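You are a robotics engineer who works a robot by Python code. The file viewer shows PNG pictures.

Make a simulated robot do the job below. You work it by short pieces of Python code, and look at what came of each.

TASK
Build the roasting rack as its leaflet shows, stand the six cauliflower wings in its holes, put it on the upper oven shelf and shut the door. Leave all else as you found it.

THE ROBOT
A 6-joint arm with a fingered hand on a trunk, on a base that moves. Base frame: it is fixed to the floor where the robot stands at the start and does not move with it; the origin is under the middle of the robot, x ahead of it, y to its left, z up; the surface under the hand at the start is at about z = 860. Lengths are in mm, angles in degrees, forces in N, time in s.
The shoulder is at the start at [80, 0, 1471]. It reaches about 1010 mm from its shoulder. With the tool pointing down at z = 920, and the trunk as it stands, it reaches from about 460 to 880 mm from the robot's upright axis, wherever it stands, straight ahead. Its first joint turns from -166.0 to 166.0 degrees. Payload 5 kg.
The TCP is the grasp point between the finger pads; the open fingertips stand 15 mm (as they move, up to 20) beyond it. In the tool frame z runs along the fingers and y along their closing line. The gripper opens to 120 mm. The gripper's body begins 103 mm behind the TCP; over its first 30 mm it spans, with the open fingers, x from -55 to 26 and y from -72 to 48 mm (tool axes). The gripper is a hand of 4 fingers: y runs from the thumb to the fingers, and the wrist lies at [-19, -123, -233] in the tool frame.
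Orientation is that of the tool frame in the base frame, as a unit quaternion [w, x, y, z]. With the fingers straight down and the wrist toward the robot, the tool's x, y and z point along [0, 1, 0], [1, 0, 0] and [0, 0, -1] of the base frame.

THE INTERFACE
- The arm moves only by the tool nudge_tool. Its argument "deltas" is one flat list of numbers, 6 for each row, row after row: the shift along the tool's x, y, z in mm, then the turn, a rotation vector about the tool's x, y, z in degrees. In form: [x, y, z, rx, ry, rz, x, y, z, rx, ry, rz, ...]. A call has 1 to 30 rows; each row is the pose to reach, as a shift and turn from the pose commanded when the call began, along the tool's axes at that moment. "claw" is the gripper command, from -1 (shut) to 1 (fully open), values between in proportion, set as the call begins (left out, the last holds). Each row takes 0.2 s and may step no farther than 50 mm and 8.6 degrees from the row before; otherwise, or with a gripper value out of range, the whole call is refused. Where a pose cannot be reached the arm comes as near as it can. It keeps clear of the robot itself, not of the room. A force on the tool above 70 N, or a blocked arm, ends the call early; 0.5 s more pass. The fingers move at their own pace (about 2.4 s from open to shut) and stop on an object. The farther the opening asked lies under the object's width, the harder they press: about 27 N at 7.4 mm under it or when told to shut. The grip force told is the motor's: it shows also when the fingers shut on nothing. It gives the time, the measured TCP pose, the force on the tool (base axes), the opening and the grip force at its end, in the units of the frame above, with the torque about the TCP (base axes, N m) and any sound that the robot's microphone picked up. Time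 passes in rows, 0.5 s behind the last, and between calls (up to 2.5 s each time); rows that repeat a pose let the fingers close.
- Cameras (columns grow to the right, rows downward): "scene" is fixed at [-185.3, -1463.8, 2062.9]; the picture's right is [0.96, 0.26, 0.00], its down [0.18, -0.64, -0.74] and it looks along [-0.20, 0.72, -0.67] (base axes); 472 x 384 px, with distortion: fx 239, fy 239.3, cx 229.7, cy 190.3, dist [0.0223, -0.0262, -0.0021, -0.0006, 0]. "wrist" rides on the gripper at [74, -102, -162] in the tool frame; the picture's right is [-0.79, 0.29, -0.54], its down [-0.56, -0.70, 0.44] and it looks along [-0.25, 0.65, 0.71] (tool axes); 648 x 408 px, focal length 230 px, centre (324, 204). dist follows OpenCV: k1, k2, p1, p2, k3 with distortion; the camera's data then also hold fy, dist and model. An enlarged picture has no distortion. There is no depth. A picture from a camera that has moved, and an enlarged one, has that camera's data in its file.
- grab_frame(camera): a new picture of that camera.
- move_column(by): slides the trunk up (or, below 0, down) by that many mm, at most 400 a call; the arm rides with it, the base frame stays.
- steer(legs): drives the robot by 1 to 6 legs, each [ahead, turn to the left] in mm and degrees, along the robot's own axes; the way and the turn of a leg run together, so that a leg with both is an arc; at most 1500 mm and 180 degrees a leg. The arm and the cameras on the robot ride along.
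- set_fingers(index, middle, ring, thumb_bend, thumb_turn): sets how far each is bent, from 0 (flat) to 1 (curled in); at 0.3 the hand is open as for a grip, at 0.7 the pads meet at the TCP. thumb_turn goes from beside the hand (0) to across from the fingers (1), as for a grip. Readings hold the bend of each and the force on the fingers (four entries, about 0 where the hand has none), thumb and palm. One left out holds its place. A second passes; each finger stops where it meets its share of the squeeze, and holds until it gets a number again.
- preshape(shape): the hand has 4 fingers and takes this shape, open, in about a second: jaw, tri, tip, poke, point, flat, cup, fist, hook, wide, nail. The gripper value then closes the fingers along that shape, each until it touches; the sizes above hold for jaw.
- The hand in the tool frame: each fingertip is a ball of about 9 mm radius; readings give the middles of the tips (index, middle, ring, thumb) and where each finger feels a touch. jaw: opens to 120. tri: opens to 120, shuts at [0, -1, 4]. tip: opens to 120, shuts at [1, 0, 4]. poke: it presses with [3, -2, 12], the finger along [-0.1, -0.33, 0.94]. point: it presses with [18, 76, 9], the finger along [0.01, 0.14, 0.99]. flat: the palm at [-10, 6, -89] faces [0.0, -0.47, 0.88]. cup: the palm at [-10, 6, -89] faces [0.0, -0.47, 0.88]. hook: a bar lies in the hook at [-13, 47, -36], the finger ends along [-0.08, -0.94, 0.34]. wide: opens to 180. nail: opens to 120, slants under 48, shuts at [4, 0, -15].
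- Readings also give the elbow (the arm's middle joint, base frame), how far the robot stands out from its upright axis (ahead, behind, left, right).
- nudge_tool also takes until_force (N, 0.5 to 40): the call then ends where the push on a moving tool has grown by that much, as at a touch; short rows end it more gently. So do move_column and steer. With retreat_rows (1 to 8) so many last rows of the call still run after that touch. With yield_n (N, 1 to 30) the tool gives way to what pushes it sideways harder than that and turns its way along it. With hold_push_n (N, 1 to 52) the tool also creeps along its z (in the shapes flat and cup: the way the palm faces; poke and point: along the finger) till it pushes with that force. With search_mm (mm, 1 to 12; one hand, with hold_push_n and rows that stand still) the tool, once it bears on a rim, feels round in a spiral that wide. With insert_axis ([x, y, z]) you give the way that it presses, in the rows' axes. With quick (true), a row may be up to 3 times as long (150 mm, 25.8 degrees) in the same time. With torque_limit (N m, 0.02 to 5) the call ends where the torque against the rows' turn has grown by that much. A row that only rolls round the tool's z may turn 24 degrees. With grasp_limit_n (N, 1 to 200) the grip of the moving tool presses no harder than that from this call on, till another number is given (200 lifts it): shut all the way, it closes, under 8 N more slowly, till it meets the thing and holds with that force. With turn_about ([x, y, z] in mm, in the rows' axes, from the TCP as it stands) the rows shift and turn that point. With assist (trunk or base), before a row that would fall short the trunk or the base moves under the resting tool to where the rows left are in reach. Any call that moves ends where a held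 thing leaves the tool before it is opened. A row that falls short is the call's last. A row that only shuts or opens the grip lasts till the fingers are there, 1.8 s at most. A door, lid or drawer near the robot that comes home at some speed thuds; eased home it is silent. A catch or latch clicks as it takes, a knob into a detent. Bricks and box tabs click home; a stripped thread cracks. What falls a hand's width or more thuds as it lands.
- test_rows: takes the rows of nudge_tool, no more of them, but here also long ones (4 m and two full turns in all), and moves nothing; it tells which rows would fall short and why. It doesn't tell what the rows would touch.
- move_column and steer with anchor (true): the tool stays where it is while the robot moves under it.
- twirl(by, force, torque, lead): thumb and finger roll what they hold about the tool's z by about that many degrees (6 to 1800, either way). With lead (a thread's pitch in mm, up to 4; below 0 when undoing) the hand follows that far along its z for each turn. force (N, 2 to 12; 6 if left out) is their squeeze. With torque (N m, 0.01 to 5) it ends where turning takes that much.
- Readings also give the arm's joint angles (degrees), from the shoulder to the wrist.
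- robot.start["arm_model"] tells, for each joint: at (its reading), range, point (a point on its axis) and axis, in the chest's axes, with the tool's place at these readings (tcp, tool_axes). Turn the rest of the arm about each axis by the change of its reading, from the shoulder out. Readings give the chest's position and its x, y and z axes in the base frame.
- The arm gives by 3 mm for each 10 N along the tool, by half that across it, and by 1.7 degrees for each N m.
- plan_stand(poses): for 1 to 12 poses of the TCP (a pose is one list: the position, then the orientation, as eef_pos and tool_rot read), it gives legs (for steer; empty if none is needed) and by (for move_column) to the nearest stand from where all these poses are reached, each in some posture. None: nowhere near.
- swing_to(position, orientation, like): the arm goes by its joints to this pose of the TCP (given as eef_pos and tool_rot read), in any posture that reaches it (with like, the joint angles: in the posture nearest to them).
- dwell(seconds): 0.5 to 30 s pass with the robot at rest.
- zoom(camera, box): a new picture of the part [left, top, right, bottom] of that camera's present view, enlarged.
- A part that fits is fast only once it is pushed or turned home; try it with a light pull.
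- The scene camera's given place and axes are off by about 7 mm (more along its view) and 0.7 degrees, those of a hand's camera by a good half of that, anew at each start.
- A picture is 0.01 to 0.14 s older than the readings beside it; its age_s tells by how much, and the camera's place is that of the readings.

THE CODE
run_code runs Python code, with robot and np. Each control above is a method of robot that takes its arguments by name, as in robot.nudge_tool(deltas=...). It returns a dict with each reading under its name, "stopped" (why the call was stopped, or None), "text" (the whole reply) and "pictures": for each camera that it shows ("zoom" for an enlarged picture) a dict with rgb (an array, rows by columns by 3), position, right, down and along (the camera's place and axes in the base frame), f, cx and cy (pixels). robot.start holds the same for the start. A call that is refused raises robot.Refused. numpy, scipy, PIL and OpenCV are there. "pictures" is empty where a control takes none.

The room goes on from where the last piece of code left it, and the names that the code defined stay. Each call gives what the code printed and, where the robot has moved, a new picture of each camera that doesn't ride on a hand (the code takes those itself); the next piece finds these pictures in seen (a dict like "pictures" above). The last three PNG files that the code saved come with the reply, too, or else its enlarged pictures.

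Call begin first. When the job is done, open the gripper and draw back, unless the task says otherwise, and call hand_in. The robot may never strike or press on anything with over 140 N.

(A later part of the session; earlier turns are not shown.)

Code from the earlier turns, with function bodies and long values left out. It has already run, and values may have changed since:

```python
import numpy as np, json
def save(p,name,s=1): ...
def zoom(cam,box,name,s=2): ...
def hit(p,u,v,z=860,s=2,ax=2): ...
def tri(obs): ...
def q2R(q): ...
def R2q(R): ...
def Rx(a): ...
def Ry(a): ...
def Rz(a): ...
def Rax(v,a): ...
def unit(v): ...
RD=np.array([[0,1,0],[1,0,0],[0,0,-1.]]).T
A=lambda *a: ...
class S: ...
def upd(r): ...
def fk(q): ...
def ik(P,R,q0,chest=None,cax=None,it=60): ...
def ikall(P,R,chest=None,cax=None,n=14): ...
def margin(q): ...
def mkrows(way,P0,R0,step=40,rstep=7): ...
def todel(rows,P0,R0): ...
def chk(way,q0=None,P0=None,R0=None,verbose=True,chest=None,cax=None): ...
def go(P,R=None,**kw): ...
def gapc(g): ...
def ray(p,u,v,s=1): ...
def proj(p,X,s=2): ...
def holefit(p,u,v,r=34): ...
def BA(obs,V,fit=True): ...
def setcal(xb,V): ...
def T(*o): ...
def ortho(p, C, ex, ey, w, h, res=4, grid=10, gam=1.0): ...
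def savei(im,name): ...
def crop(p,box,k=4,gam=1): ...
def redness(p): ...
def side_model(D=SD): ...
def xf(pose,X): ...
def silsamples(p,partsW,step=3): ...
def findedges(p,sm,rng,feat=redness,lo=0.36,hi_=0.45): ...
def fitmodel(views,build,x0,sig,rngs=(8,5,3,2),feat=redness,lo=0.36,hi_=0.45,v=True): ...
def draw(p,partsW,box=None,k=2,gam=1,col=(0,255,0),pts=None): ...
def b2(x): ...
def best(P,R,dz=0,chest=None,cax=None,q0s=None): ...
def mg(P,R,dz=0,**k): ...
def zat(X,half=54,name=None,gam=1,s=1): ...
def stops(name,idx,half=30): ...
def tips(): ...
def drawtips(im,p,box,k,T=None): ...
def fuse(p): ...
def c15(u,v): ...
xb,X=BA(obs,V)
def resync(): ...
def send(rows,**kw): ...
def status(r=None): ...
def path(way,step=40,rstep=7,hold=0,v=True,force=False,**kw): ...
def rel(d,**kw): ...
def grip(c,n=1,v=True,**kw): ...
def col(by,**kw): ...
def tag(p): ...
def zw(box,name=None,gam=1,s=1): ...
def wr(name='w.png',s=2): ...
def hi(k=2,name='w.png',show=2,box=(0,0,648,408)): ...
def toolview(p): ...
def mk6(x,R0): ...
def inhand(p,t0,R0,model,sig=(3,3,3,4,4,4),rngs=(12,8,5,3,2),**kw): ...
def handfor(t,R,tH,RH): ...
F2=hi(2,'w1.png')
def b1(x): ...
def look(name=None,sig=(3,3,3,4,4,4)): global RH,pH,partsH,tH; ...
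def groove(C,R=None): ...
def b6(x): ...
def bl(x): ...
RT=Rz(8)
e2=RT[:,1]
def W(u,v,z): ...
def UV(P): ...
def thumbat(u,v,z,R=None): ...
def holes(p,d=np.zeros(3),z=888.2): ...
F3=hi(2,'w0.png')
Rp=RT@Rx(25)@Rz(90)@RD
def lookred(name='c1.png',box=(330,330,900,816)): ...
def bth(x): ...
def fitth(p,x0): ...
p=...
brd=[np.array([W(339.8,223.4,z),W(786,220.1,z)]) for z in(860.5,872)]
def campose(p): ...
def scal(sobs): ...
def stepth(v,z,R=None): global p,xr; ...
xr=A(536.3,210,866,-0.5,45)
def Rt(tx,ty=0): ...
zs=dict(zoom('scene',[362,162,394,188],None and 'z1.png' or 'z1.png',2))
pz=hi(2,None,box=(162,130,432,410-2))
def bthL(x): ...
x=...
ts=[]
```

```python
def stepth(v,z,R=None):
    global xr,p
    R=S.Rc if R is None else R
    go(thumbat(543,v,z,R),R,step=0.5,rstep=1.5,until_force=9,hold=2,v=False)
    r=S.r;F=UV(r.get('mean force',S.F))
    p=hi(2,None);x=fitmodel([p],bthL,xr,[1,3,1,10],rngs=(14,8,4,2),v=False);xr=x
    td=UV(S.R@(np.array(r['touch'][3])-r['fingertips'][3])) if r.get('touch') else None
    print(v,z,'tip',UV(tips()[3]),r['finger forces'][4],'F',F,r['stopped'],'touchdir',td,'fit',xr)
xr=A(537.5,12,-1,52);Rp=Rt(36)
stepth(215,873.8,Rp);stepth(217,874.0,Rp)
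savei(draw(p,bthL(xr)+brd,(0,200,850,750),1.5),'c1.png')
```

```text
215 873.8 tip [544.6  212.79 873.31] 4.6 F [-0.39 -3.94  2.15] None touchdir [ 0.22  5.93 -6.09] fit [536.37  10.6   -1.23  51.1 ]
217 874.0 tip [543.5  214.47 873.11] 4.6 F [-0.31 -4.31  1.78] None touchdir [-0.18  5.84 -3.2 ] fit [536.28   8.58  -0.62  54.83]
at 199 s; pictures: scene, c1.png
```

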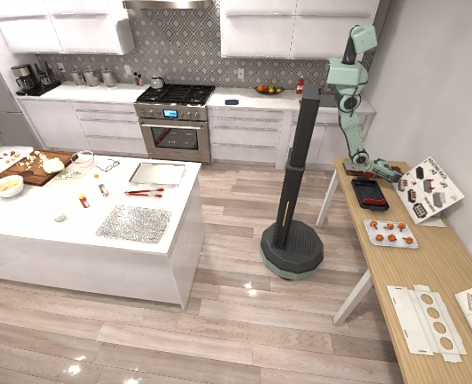

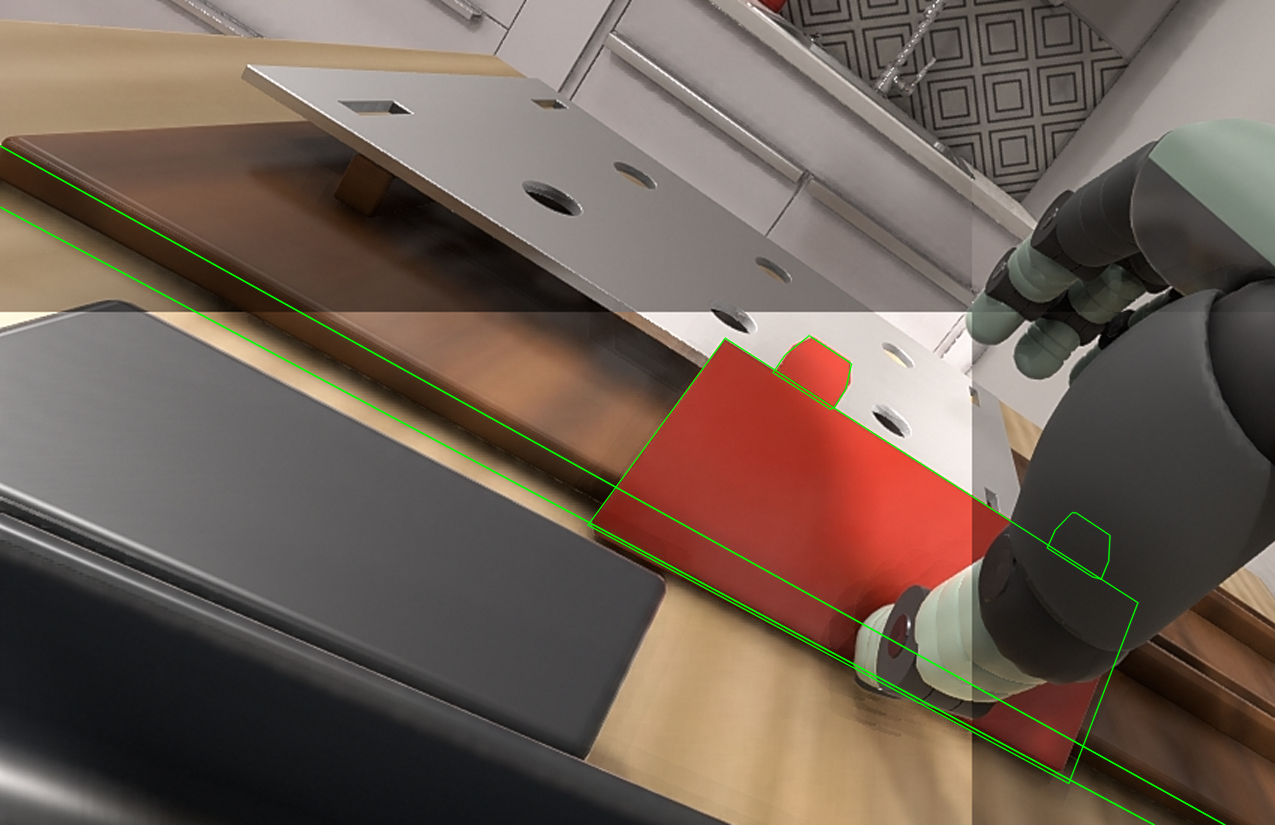

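```python
go(thumbat(543,211,873,Rt(29)),Rt(29),step=1,rstep=1.5,v=False)
Rp=Rt(29)
go(thumbat(543,197,872.6),Rp,step=0.7,v=False);print(S.r['finger forces'],S.F)
go(thumbat(543,190,872.8),Rp,step=0.7,v=False);print(S.r['finger forces'],S.F)
go(thumbat(543,184,876),Rp,step=1.5,v=False)
S.learn=True
go(thumbat(543,180,950),Rp,step=15)
upd(robot.preshape(shape='tri'));grip(gapc(62),n=2)
Fa=hi(2,'w0.png')
go(W(510,150,1000),RT@Ry(10)@RD,hold=1);Fb=hi(2,'w1.png')
z=zoom('scene',[360,140,416,186],'z1.png',2);print(S.r['fingertips'])
```

```text
[0.0, 0.1, 0.0, 0.0, 0.7, 0.0] [0.6 0.7 1.7]
[0.1, 0.1, 0.0, 0.1, 0.5, 0.1] [-0.6  0.9  0.4]
t 211.0 P [507.4 299.8 978.5] err [ 1.07 -0.52 -0.49] [-0.1   0.1  -0.15] F [-0.8 -0.1 -0.6] T [0.01, -0.01, -0.01] gap 89.7 grip 0.2 q [-10.  16.   0.  72.  66. -87. -91.] stop None {}
t 213.9 P [506.3 299.5 978.6] err [-0.24 -0.72 -0.29] [ 0.03  0.09 -0.13] F [-0.7 -0.2 -0.5] T [0.05, -0.01, -0.04] gap 61.4 grip 0.1 q [-10.  16.   0.  72.  66. -87. -91.] stop None {'mean force': [-0.2, 0.04, 0.14]}
t 217.2 P [484.7 221.1 999.1] err [ 0.54  1.58 -0.9 ] [ 0.09  0.17 -0.27] F [ 0.   0.1 -0.3] T [0.01, 0.03, 0.01] gap 61.1 grip 0.0 q [-30.   2.   0. 112. -10. -89.  20.] stop None {}
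[[10.8, 39.8, 4.2], [-11.6, 40.0, 4.5], [-33.0, -8.6, -64.7], [0.0, -41.3, 3.4]]
at 217 s; pictures: scene, w0.png, w1.png, z1.png
```

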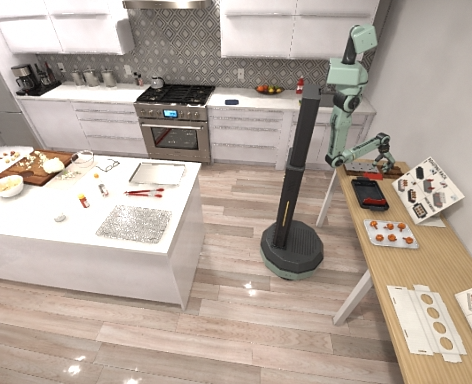

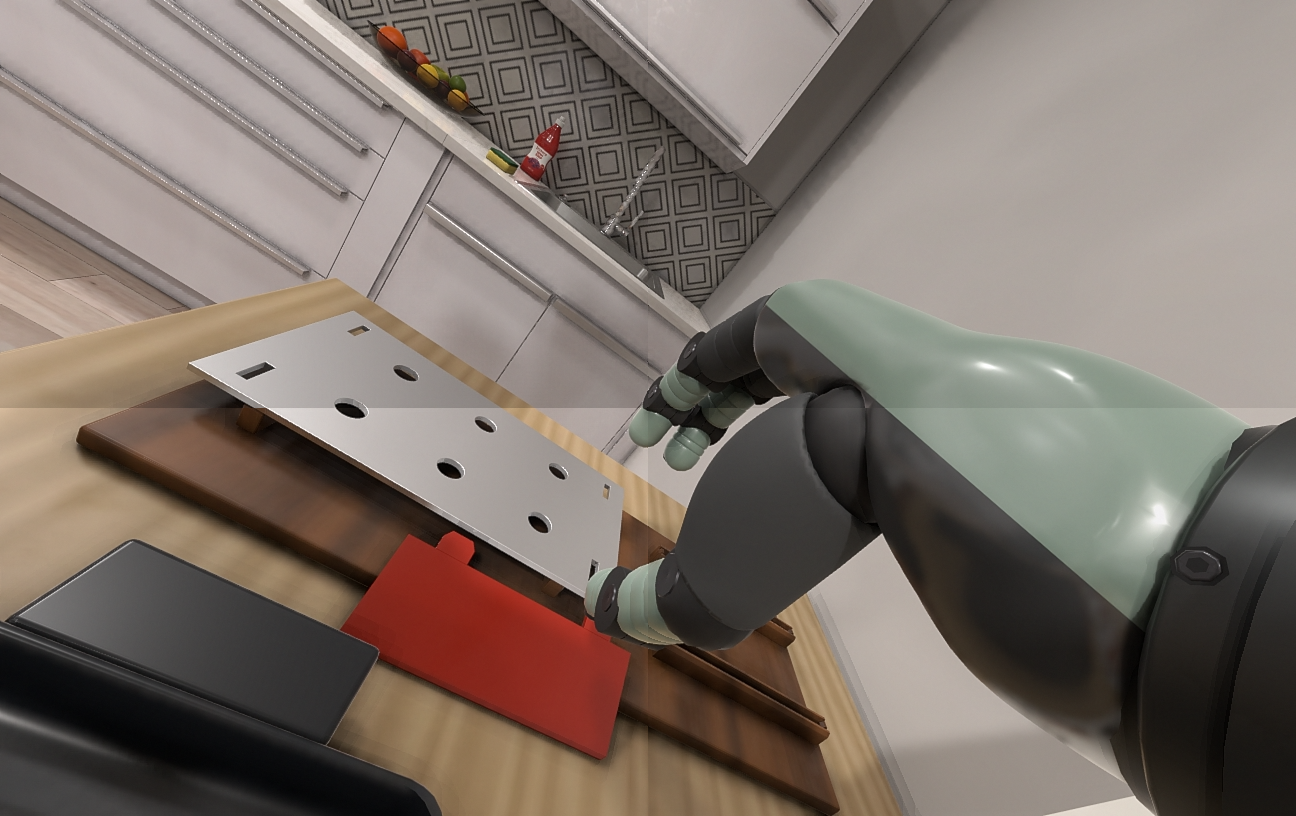

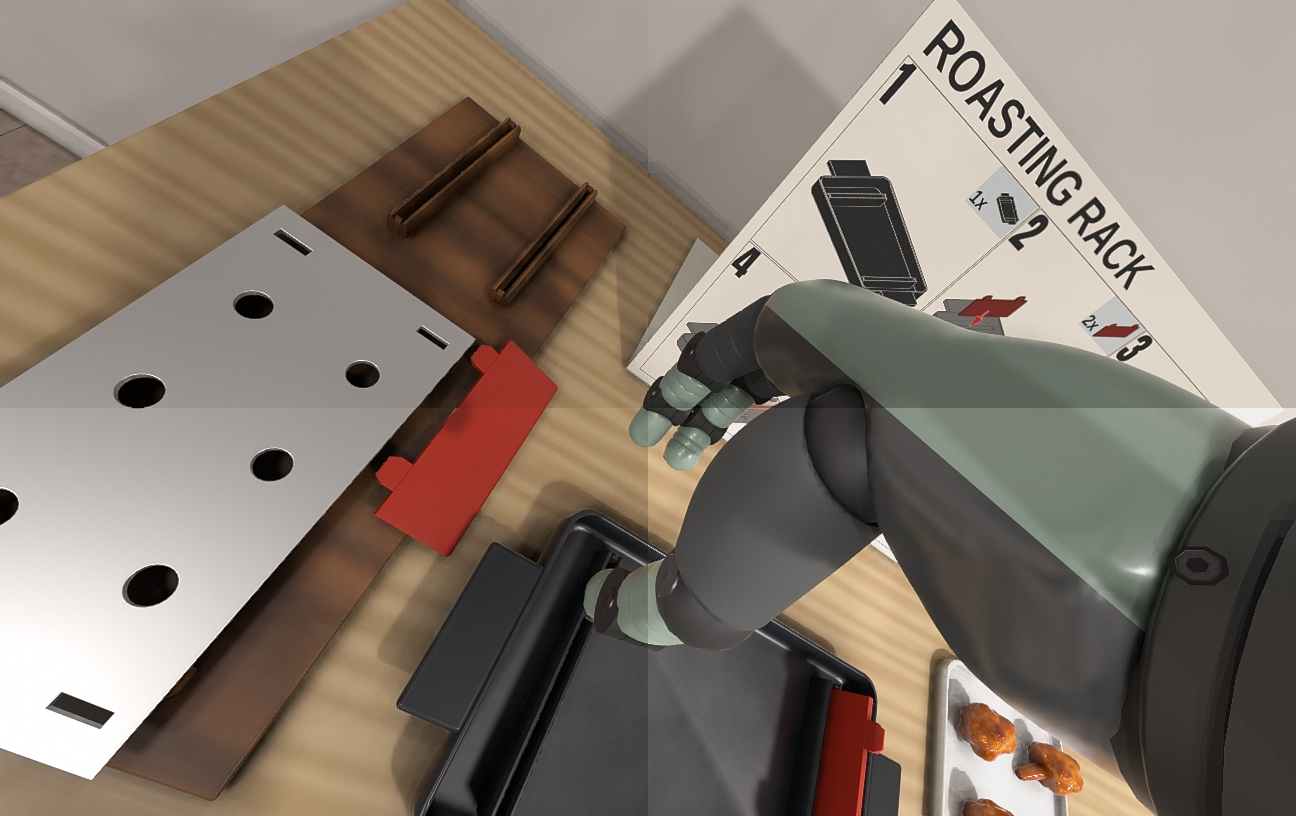

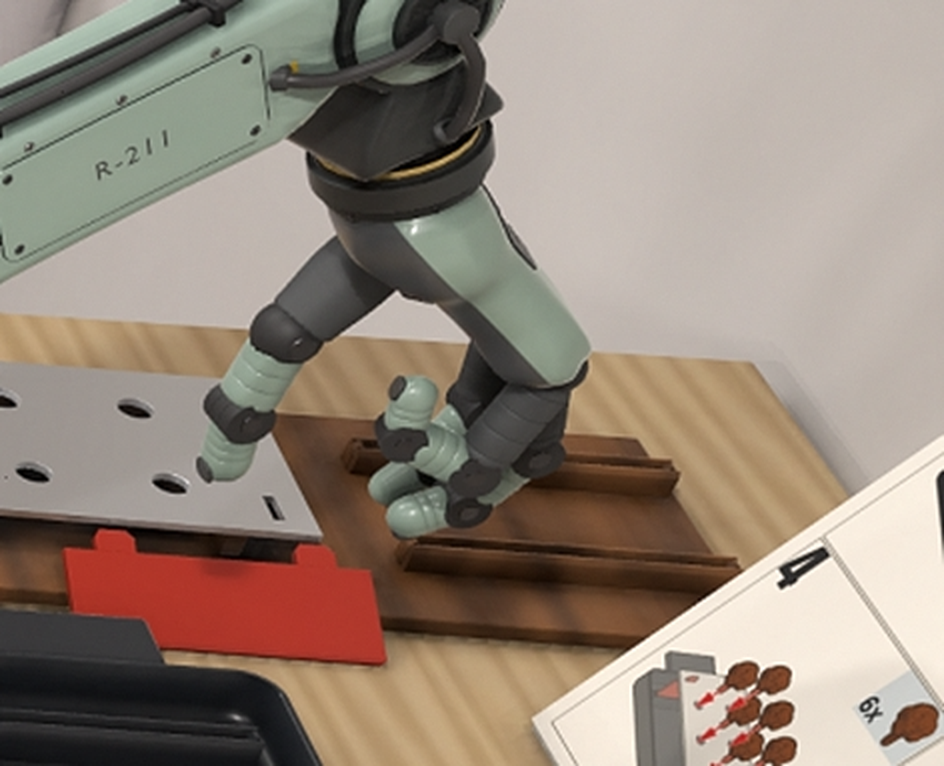

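```python
print('board near top',UV(tri([(Fa,80,428,1),(Fb,213,800,1)])[0]),UV(hit(Fb,213,800,872,1)),'far',UV(hit(Fb,624,226,872,1)),UV(hit(Fa,836,808,872,1)), 'mid',UV(hit(Fb,404,536,872,1)),UV(hit(Fa,370,581,872,1)))
print('old', UV(hit(F2,404-50,540,872,1)),UV(hit(F2,606,224,872,1)),UV(hit(F3,212,760,872,1)))
print(holes(Fb,e2*24))
print([UV(hit(Fb,u,v,888.2,1)) for u,v in[(93,778),(476,340),(284,205)]])
x=fitmodel([Fa,Fb],bth,[536,196,862.5,-1,22],[5,5,1,2,5],rngs=(14,8,5,3,2));print(x);xr0=x
savei(draw(Fb,bth(x)+brd,(150,200,700,816),1.6),'c1.png')
```

```text
board near top [339.27 228.52 868.44] [340.71 228.58 872.  ] far [781.81 229.46 872.  ] [779.66 224.96 872.  ] mid [466.55 227.94 872.  ] [466.2  222.03 872.  ]
old [466.05 225.12 872.  ] [783.11 219.88 872.  ] [378.33 216.71 872.  ]
{'h2': array([ 0.45, 23.62, -0.26]), 'h3': array([ 0.43, 22.55,  0.27]), 'h4': array([-0.38, 24.07,  0.01]), 'h5': array([-0.34, 23.49, -0.2 ]), 'h6': array([-0.39, 22.88,  0.06])}
[array([341.13, 269.16, 888.2 ]), array([588.89, 263.48, 888.2 ]), array([591.96, 395.23, 888.2 ])]
n 272 med 0.6
[536.73 200.66 864.82  -0.58  19.81]
at 217 s; pictures: c1.png
```

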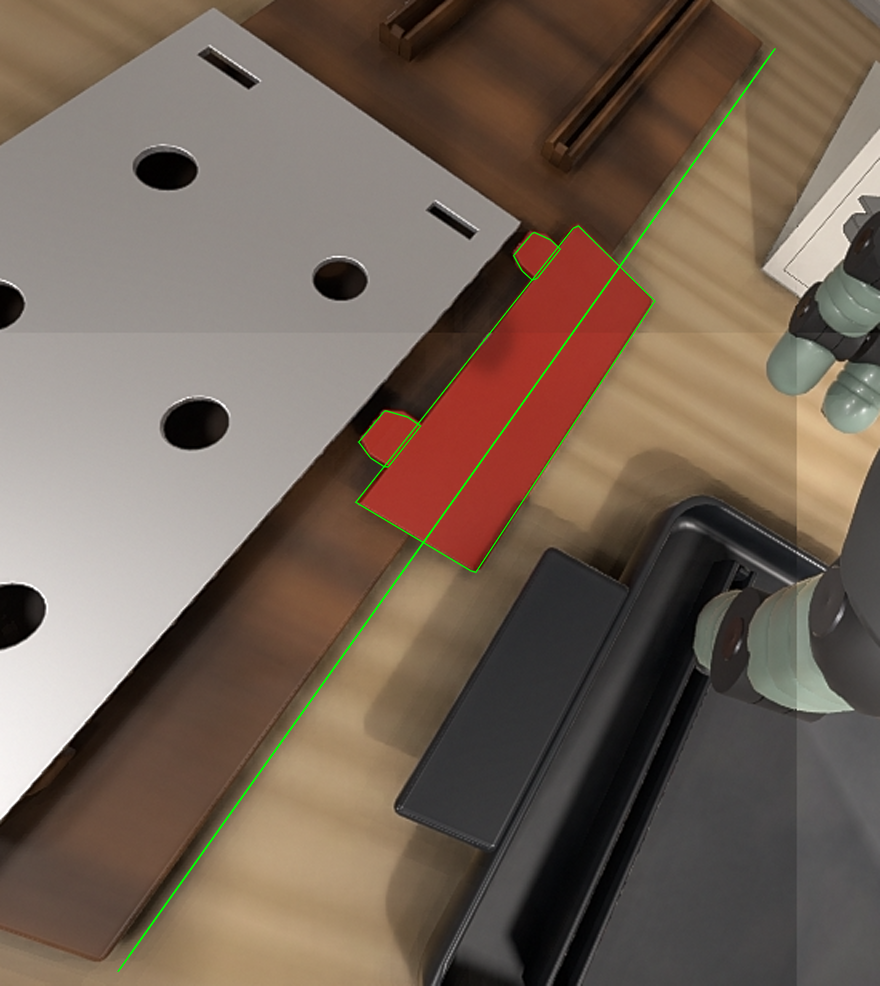

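```python
TH=A(0,-41.2,3.4);Rp=Rt(29,-8)
h5=UV(X['h5'])+A(-0.3,23.5,0);print(h5)
path([(W(490,230,1010),Rz(55)@RD),(thumbat(h5[0],h5[1]+1,925),Rp)],step=25)
go(thumbat(h5[0],h5[1]+1,906),Rp,step=5,until_force=3,v=False)
S.learn=False
go(thumbat(h5[0],h5[1]+1,895),Rp,step=1,until_force=1.8);print(UV(tips()[3]))
zz=UV(S.Pc+S.Rc@TH)[2]
go(thumbat(h5[0],h5[1]+17,zz+0.3),Rp,step=1.2,until_force=3.5);print(UV(tips()[3]),S.r['finger forces'])
rel(-e2*2,v=False);rel([0,0,35],step=10,v=False);S.learn=True
go(thumbat(532,188,915),Rp,step=20)
p=hi(2,None);print(holes(p,e2*36))
savei(draw(p,bth(xr0),(0,200,850,816),1.5,pts=np.array([X[n]+e2*36 for n in X if n[0]=='h' and n[1].isdigit()])),'c1.png')
```

```text
[465.68 300.83 888.4 ]
t 220.6 P [415.1 398.8 948.6] err [1.21 1.1  0.68] [-0.   -0.17  0.19] F [-0.5  0.3  0.6] T [-0.04, 0.03, -0.03] gap 61.5 grip 0.1 q [-27.   3.   0.  84.  66. -65. -90.] stop None {}
t 224.6 P [412.9 396.3 917.9] err [-0.99 -1.4  -0.02] [-0.11 -0.18  0.19] F [ 0.2 -1.   0.2] T [-0.01, 0.03, 0.01] gap 61.5 grip 0.0 q [-27.   4.   0.  78.  68. -63. -96.] stop None {}
[464.69 300.44 895.02]
t 227.0 P [413.4 405.4 919.3] err [ 1.74 -8.15  1.08] [-0.11 -0.18  0.19] F [ 0.9 -0.7  0.6] T [-0.04, -0.01, 0.01] gap 61.2 grip 0.1 q [-28.   4.   0.  78.  68. -62. -95.] stop stopped in row 9: the force on the tool changed by as much as was asked; the commanded pose now lies on the row's line, as far along as the tool got {'touch': [None, None, None, [0.8, -41.5, 12.6]], 'stopped in row 9': "the force on the tool changed by as much as was asked; the commanded pose now lies on the row's line, as far along as the tool got"}
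[466.54 310.26 897.72] [0.0, 0.0, 0.0, 0.0, 0.4, 0.0]
t 230.3 P [495.3 293.4 934.9] err [-0.1  -0.81 -3.02] [ 0.37  0.45 -0.33] F [-0.3  0.5  0.5] T [-0.02, 0.01, 0.04] gap 61.9 grip 0.0 q [ -10.   10.    0.   73.   68.  -79. -100.] stop None {}
{'h1': array([-11.05,  46.31,   0.07]), 'h2': array([12.25, 46.72, -0.26]), 'h3': array([10.09, 50.26,  0.27]), 'h4': array([ 1.3 , 30.9 ,  0.01]), 'h5': array([ 2.73, 30.42, -0.2 ]), 'h6': array([ 0.65, 28.75,  0.06])}
at 230 s; pictures: scene, c1.png
```

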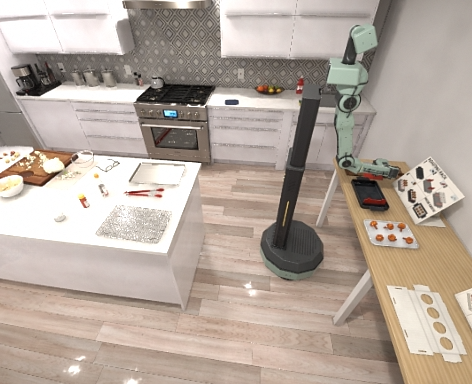

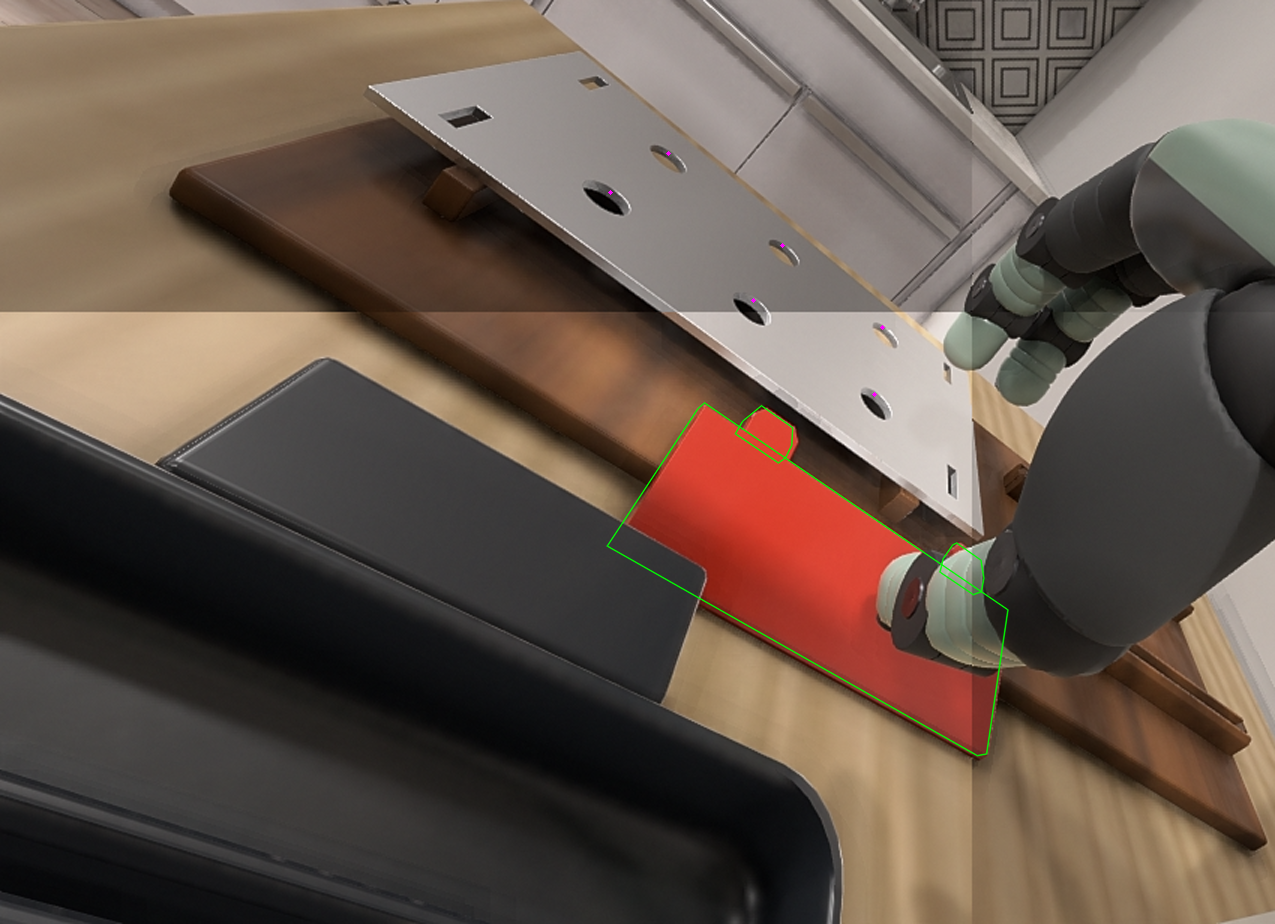

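```python
U0=533
go(thumbat(U0,187,879),Rp,step=6,until_force=3,v=False)
S.learn=False
go(thumbat(U0,187,869),Rp,step=0.8,until_force=1.8);print(UV(tips()[3]))
zt=UV(S.Pc+S.Rc@TH)[2];print(zt)
zt=min(zt,873.2)
go(thumbat(U0,205,zt-0.2),Rp,step=1,until_force=5);print(UV(tips()[3]),S.r['finger forces'])
def bthL(x):
    th=np.radians(x[3]);v=227.5-x[1]*np.cos(th)-2.2*np.sin(th);zz=870.5-x[1]*np.sin(th)+2.2*np.cos(th)
    return bth([x[0],v,zz,x[2],x[3]])
go(thumbat(U0,213,zt+0.2),Rp,step=0.6,until_force=4,hold=2);print([UV(t) for t in tips()],S.r['finger forces'])
p=hi(2,None);n,xr=fitth(p,[536.7,215,862,-0.5,30]);print(n,xr)
savei(drawtips(draw(p,bth(xr),(250,300,850,750),2),p,(250,300),2),'c1.png')
```

```text
t 234.5 P [496.4 292.9 895.4] err [-0.13 -0.46  3.48] [ 0.02  0.36 -0.49] F [0.  0.2 0.7] T [-0.06, 0.0, 0.0] gap 61.8 grip 0.0 q [ -10.   12.    0.   63.   69.  -76. -108.] stop stopped in row 10: the force on the tool changed by as much as was asked; the commanded pose now lies on the row's line, as far along as the tool got {'touch': [None, None, None, [5.5, -46.2, 14.8]], 'stopped in row 10': "the force on the tool changed by as much as was asked; the commanded pose now lies on the row's line, as far along as the tool got"}
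[532.17 186.35 873.08]
872.4366654334195
t 238.5 P [494.3 311.1 894.8] err [ 0.27 -0.09 -0.36] [-0.35  0.    0.35] F [-0.3 -2.   0.8] T [-0.04, -0.02, 0.03] gap 62.1 grip 0.1 q [ -12.   12.    0.   63.   69.  -75. -108.] stop None {'touch': [None, None, None, [0.9, -44.8, 14.3]]}
[533.25 204.5  872.73] [0.1, 0.1, 0.0, 0.0, 1.4, 0.0]
t 241.9 P [492.1 317.7 895.2] err [-0.81 -1.41 -0.36] [-0.46 -0.14  0.42] F [ 0.4 -2.5  2.2] T [-0.16, 0.01, 0.0] gap 62.4 grip 0.0 q [ -13.   12.    0.   63.   69.  -74. -107.] stop None {'mean force': [0.11, -2.53, 1.97], 'touch': [None, None, None, [1.0, -42.9, 13.1]]}
[array([521.12, 283.72, 909.22]), array([543.35, 282.71, 911.82]), array([555.42, 205.95, 951.45]), array([532.43, 211.32, 872.13])] [0.0, 0.0, 0.1, 0.0, 3.7, 0.0]
56 [538.59 215.45 862.09  -0.04  42.69]
at 242 s; pictures: scene, c1.png
```

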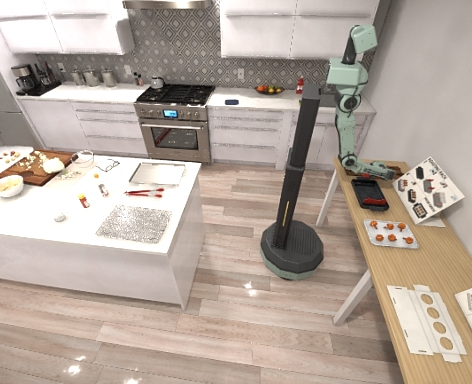

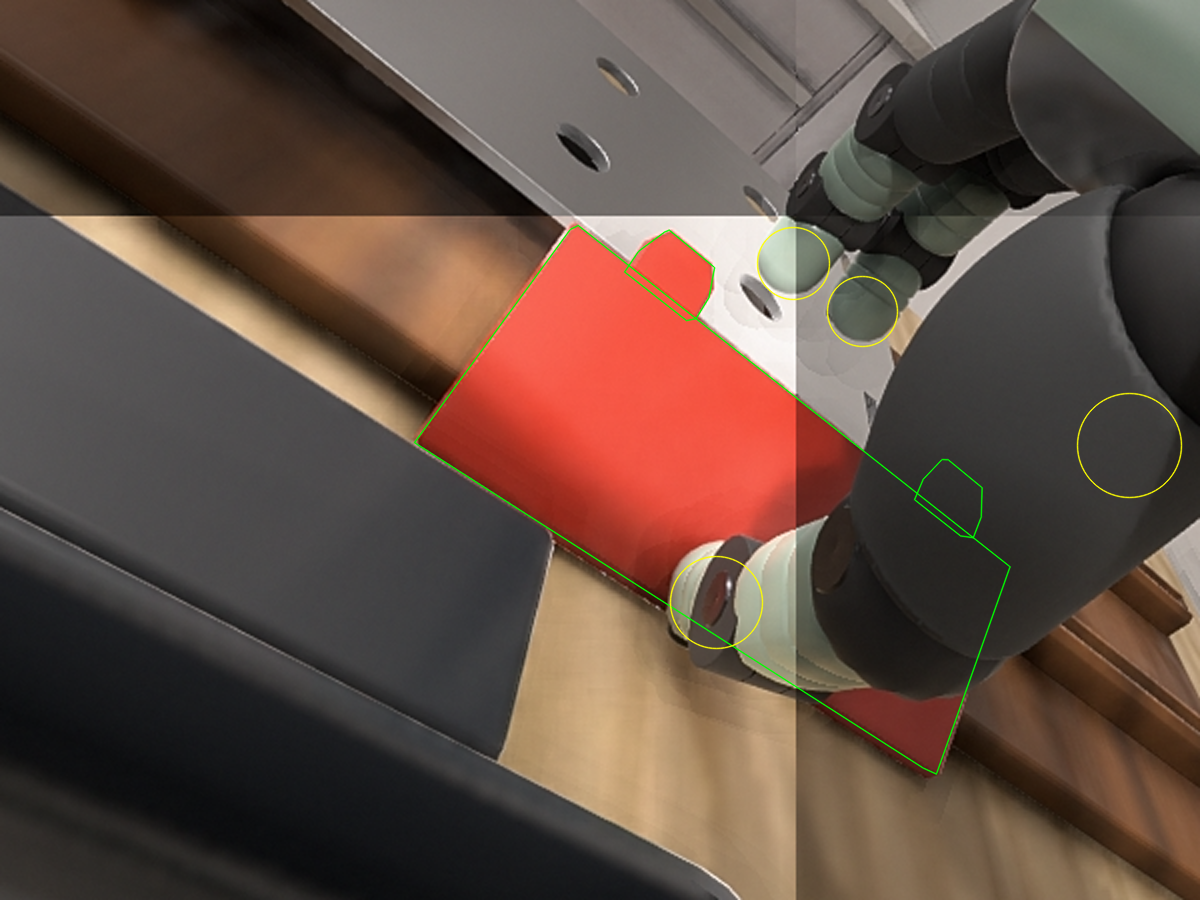

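```python
TY=-8
def thy(g): return -np.interp(g,[4,8,14,24,40,62,90],[9,13,17.1,22.1,29.5,41.2,55.1])
def cage(g,v,z,tx,n=2,verb=True,fit=True):
    global xr,p
    R=Rt(tx,TY);P=W(U0,v,z)-R@A(0,thy(g),3.5)
    rows=mkrows([(P,R)],S.Pc,S.Rc,3,2.5);rows+=[rows[-1]]*n
    kw={} if g==S.g else dict(claw=float(gapc(g)))
    S.g=g
    r=send(rows,**kw);T=[UV(t) for t in tips()]
    s='g %g gap %.1f thumb %s idx %s mid %s ff %s F %s %s'%(g,r['finger_gap'],T[3],T[0],T[1],r['finger forces'][:5],UV(r['mean force']).round(1),r['stopped'])
    if fit:
        p=hi(2,None);bestx=None
        for d in (-5,0,5,10,16):
            try: x=fitmodel([p],bth,xr+A(0,0,0,0,d),[1,3,.3,1,8],rngs=(12,6,3,2),v=False)
            except Exception: continue
            m=len(findedges(p,silsamples(p,bth(x)),1.5))
            if bestx is None or m>bestx[0]: bestx=(m,x)
        xr=bestx[1];s+=' fit %d %s'%bestx
    if verb: print(s)
S.g=62
cage(62,214.5,873.3,29)
for g in (57,52,47): cage(g,214,873.2,29,fit=(g==47))
savei(drawtips(draw(p,bth(xr),(250,300,850,750),2),p,(250,300),2),'c1.png')
```

```text
g 62 gap 62.3 thumb [533.54 212.36 874.85] idx [522.34 285.36 911.32] mid [544.58 284.32 913.88] ff [0.0, 0.0, 0.0, 0.0, 2.4] F [ 0.1 -2.5  0.7] None fit 53 [539.03 217.49 862.23   0.76  50.12]
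g 57 gap 56.7 thumb [532.94 213.64 874.3 ] idx [521.29 282.34 908.84] mid [544.09 280.62 911.39] ff [0.1, 0.1, 0.0, 0.0, 1.6] F [ 0.  -1.2  1.1] None
g 52 gap 52.7 thumb [531.77 212.89 873.17] idx [521.52 278.41 904.56] mid [542.5  276.24 907.73] ff [0.1, 0.1, 0.0, 0.0, 1.4] F [-0.1 -1.8  1.3] None
g 47 gap 46.8 thumb [530.8  211.82 873.06] idx [520.66 271.9  902.52] mid [541.52 271.08 906.53] ff [0.1, 0.1, 0.0, 0.0, 1.8] F [ 0.1 -1.4  1.1] None fit 60 [538.67 217.06 862.26  -1.18  41.59]
at 246 s; pictures: scene, c1.png
```

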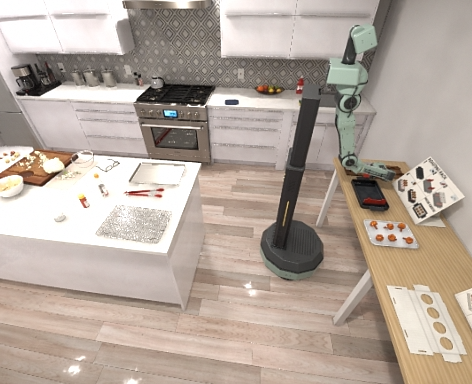

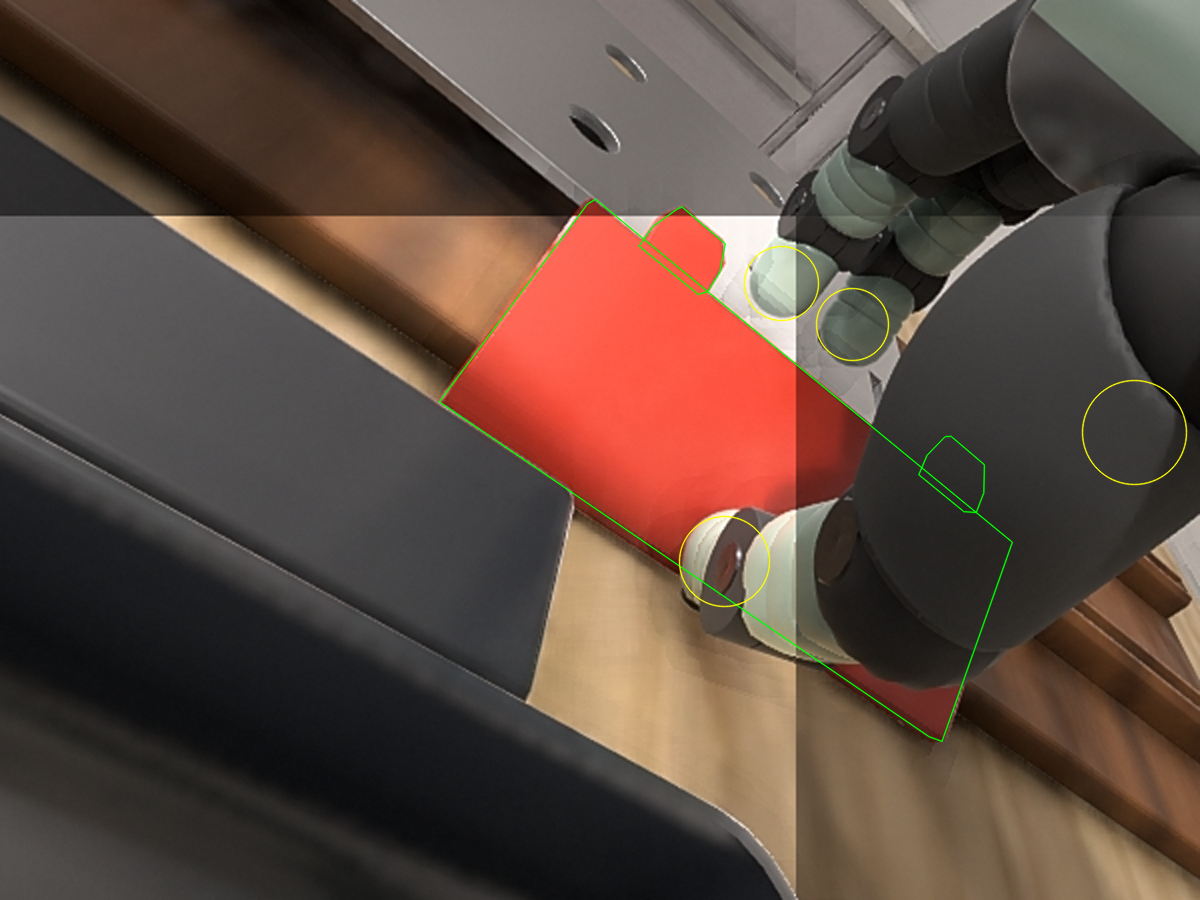

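```python
cage(43,215.3,873.2,27.5,fit=False)
cage(39,215.3,873.2,25,fit=False)
cage(35,215,873.2,22.5)
savei(drawtips(draw(p,bth(xr),(250,300,850,750),2),p,(250,300),2),'c1.png')
print(S.r.get('touch'))
```

```text
g 43 gap 42.3 thumb [532.01 214.7  872.95] idx [519.84 270.76 899.04] mid [541.86 270.83 902.2 ] ff [0.0, 0.0, 0.0, 0.0, 1.4] F [-0.1 -1.4  0.5] None
g 39 gap 38.9 thumb [532.53 213.12 873.3 ] idx [520.9  268.12 896.36] mid [542.82 265.21 899.06] ff [4.8, 0.0, 0.0, 0.1, 0.8] F [-0.2 -1.3  4.6] None
g 35 gap 34.5 thumb [533.71 215.47 878.98] idx [521.34 267.51 898.63] mid [544.14 264.   900.59] ff [9.8, 0.0, 0.0, 0.0, 0.8] F [-0.4 -1.3  9.6] None fit 67 [538.16 215.32 862.31   0.78  41.6 ]
[[16.6, 31.3, 15.1], None, None, [5.3, -32.9, 15.4]]
at 249 s; pictures: scene, c1.png
```

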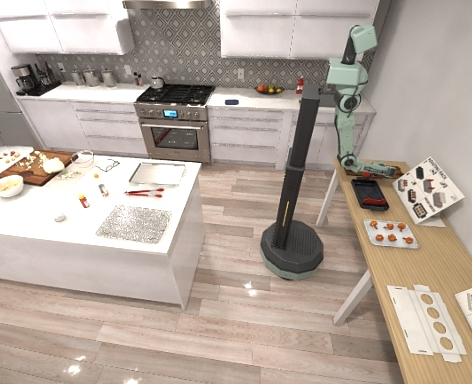

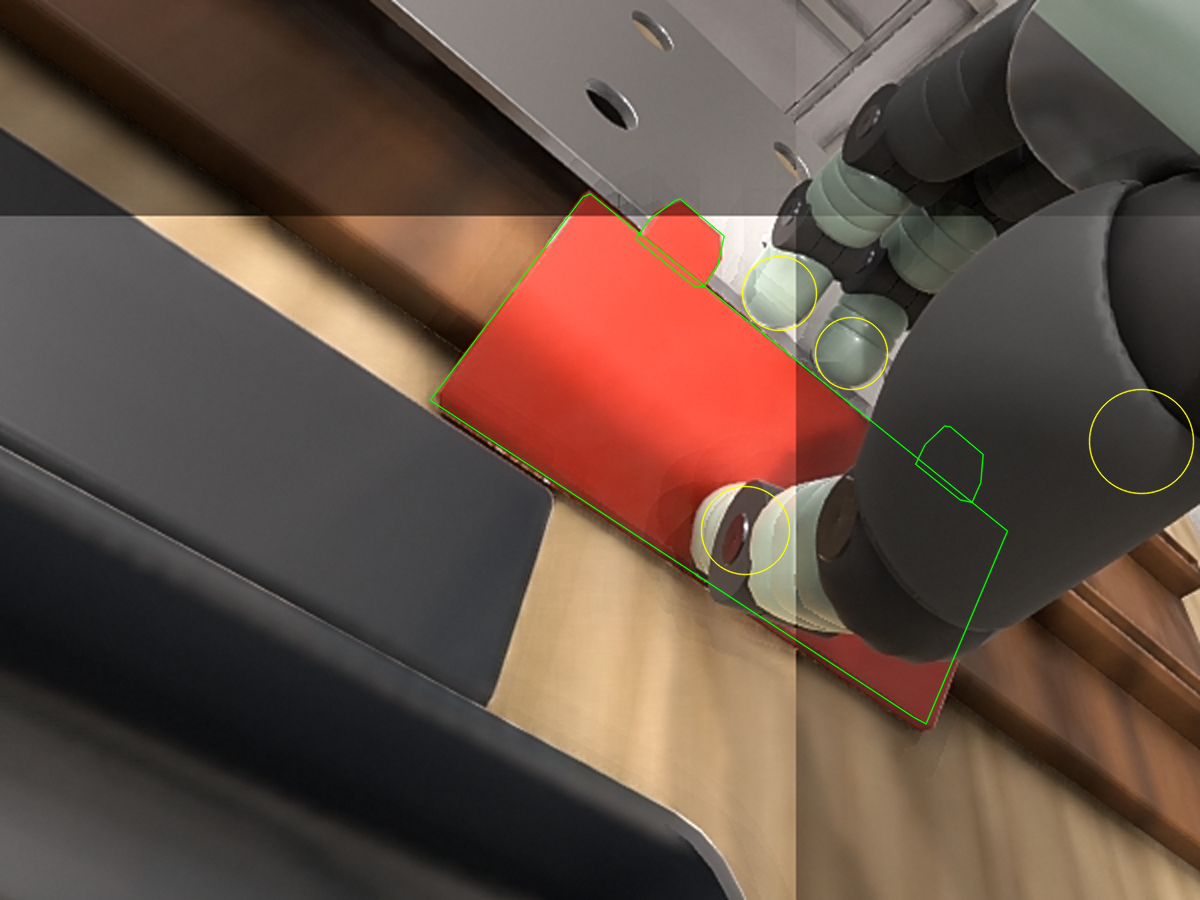

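```python
cage(35,214,876.5,30,fit=False)
cage(47,213,875,30,fit=False)
cage(62,210,874,29,fit=False)
go(thumbat(U0,200,872.8),Rp,step=0.8,v=False);print(S.r['finger forces'],S.F)
go(thumbat(U0,192,872.8),Rp,step=0.8,v=False);print(S.r['finger forces'],S.F)
go(thumbat(U0,186,878),Rp,step=1.5,v=False)
S.learn=True
go(thumbat(U0,186,940),Rp,step=15,v=False)
go(W(510,150,1000),RT@Ry(10)@RD,hold=1);Fb=hi(2,'w1.png')
print(holes(Fb,e2*30))
x=fitmodel([Fb],bth,xr0,[5,5,.3,2,3],rngs=(14,8,5,3,2));print(x)
```

```text
g 35 gap 33.7 thumb [533.19 212.   875.8 ] idx [521.61 261.3  900.98] mid [544.03 258.54 903.63] ff [0.1, 0.0, 0.0, 0.0, 2.5] F [-0.1 -1.2  1.4] None
g 47 gap 48.1 thumb [532.75 212.38 875.92] idx [520.94 271.21 905.98] mid [543.41 271.09 908.65] ff [0.0, 0.1, 0.1, 0.1, 1.2] F [-0.1 -0.9  0.3] None
g 62 gap 63.4 thumb [533.34 208.91 872.3 ] idx [522.36 282.85 910.13] mid [543.6  281.54 912.43] ff [0.1, 0.1, 0.0, 0.0, 0.8] F [ 0.  -0.2  0.6] None
[0.0, 0.1, 0.0, 0.0, 0.3, 0.0] [0.1 0.2 0.3]
[0.0, 0.0, 0.0, 0.0, 0.1, 0.0] [-0.4 -0.5  0.8]
t 265.4 P [ 482.3  220.1 1000.1] err [-1.86  0.58  0.1 ] [ 0.21 -0.07 -0.04] F [-0.2 -0.2  0.4] T [-0.01, -0.04, -0.02] gap 62.0 grip 0.1 q [-30.   2.   0. 112. -10. -88.  20.] stop None {}
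{'h2': array([ 1.4 , 30.39, -0.26]), 'h3': array([ 1.43, 29.33,  0.27]), 'h4': array([ 0.28, 30.82,  0.01]), 'h5': array([ 0.49, 30.18, -0.2 ]), 'h6': array([ 0.5 , 29.34,  0.06])}
n 159 med 0.25
[537.41 202.39 866.24  -0.18  19.79]
at 265 s; pictures: scene, w1.png
```

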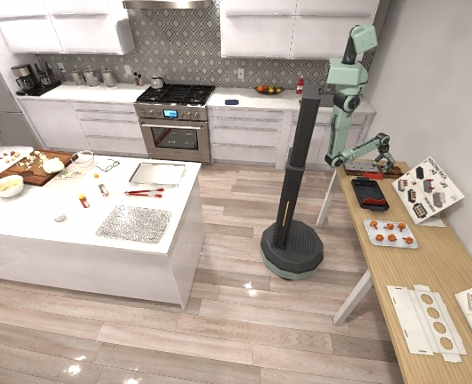

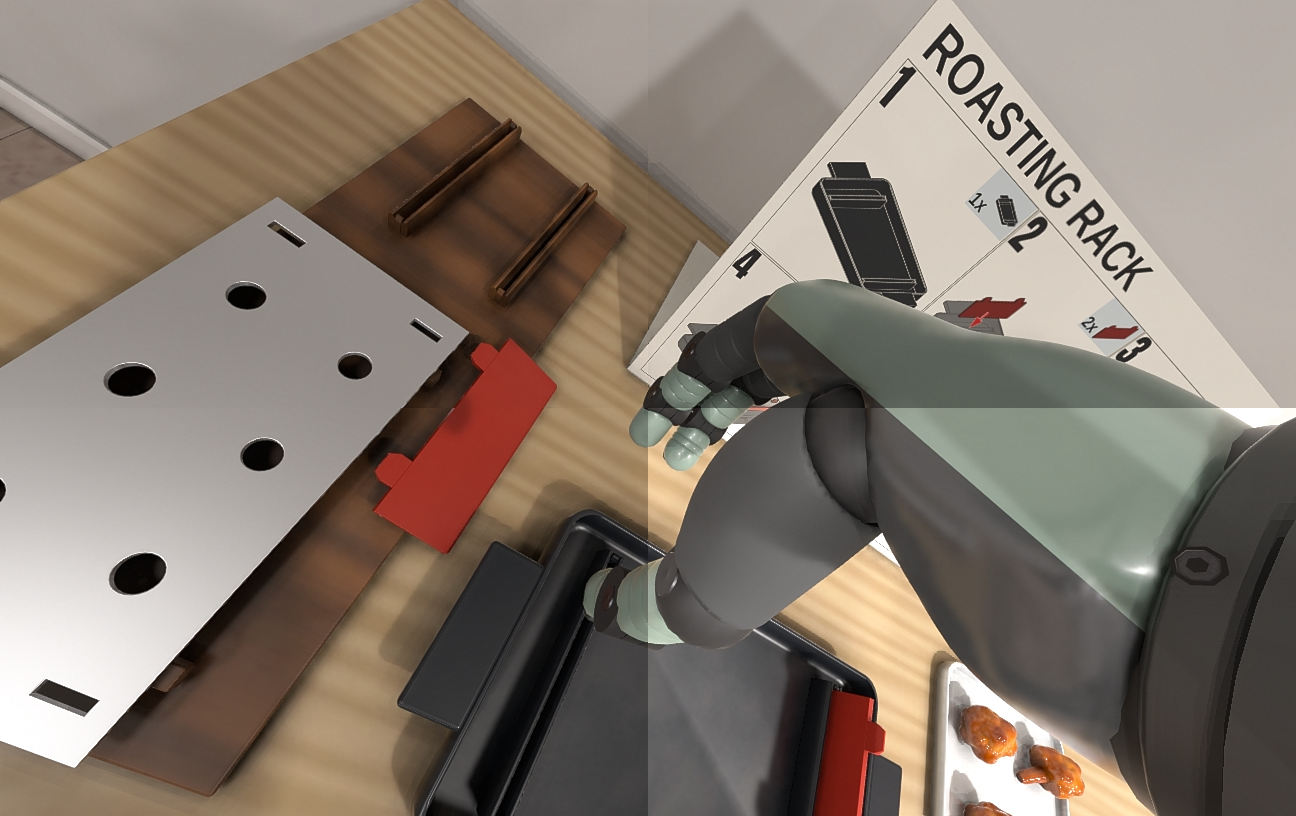

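```python
print(UV(hit(Fb,180,680,884,1)),UV(hit(Fb,437,380,884,1)))
path([(W(500,220,1010),Rz(55)@RD),(thumbat(532,261,925),Rp)],step=25,v=False)
go(thumbat(532,261,900),Rp,step=6,until_force=3,v=False)
S.learn=False
go(thumbat(532,261,888),Rp,step=1.5,until_force=2.5);print(UV(tips()[3]))
go(thumbat(532,279,887.5),Rp,step=1.2,until_force=4);print(UV(tips()[3]),S.r['finger forces'])
rel(-e2*4,v=False);rel([0,0,35],step=10,v=False);S.learn=True
U0=527
go(thumbat(U0,188,915),Rp,step=20)
p=hi(2,None)
savei(draw(p,bth(xr0),(0,200,850,816),1.5,pts=np.array([X[n]+e2*30 for n in X if n[0]=='h' and n[1].isdigit()])),'c1.png')
```

```text
[374.54 268.13 884.  ] [551.6  267.23 884.  ]
t 272.1 P [484.8 366.  911.5] err [-0.44 -0.5   0.58] [-0.11 -0.32  0.27] F [0.7 0.7 0.6] T [-0.01, -0.03, 0.02] gap 62.0 grip 0.1 q [ -19.   12.    0.   66.   69.  -69. -102.] stop None {}
[531.68 259.82 889.09]
t 275.6 P [482.3 385.3 908.4] err [-0.44  0.97 -2.02] [-0.12 -0.35  0.38] F [-0.3 -0.2  0. ] T [-0.04, 0.0, 0.01] gap 62.0 grip 0.1 q [ -21.   13.    0.   65.   69.  -67. -102.] stop None {'touch': [None, None, None, [1.6, -33.5, 7.7]]}
[531.58 279.79 886.1 ] [0.0, 0.0, 0.1, 0.0, 0.9, 0.1]
t 278.8 P [490.5 294.5 937.5] err [ 0.05  0.98 -0.42] [ 0.02 -0.21  0.31] F [-0.1  0.8  0. ] T [0.02, 0.0, 0.02] gap 61.7 grip 0.1 q [ -10.    9.    0.   74.   67.  -80. -100.] stop None {}
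at 279 s; pictures: scene, c1.png
```

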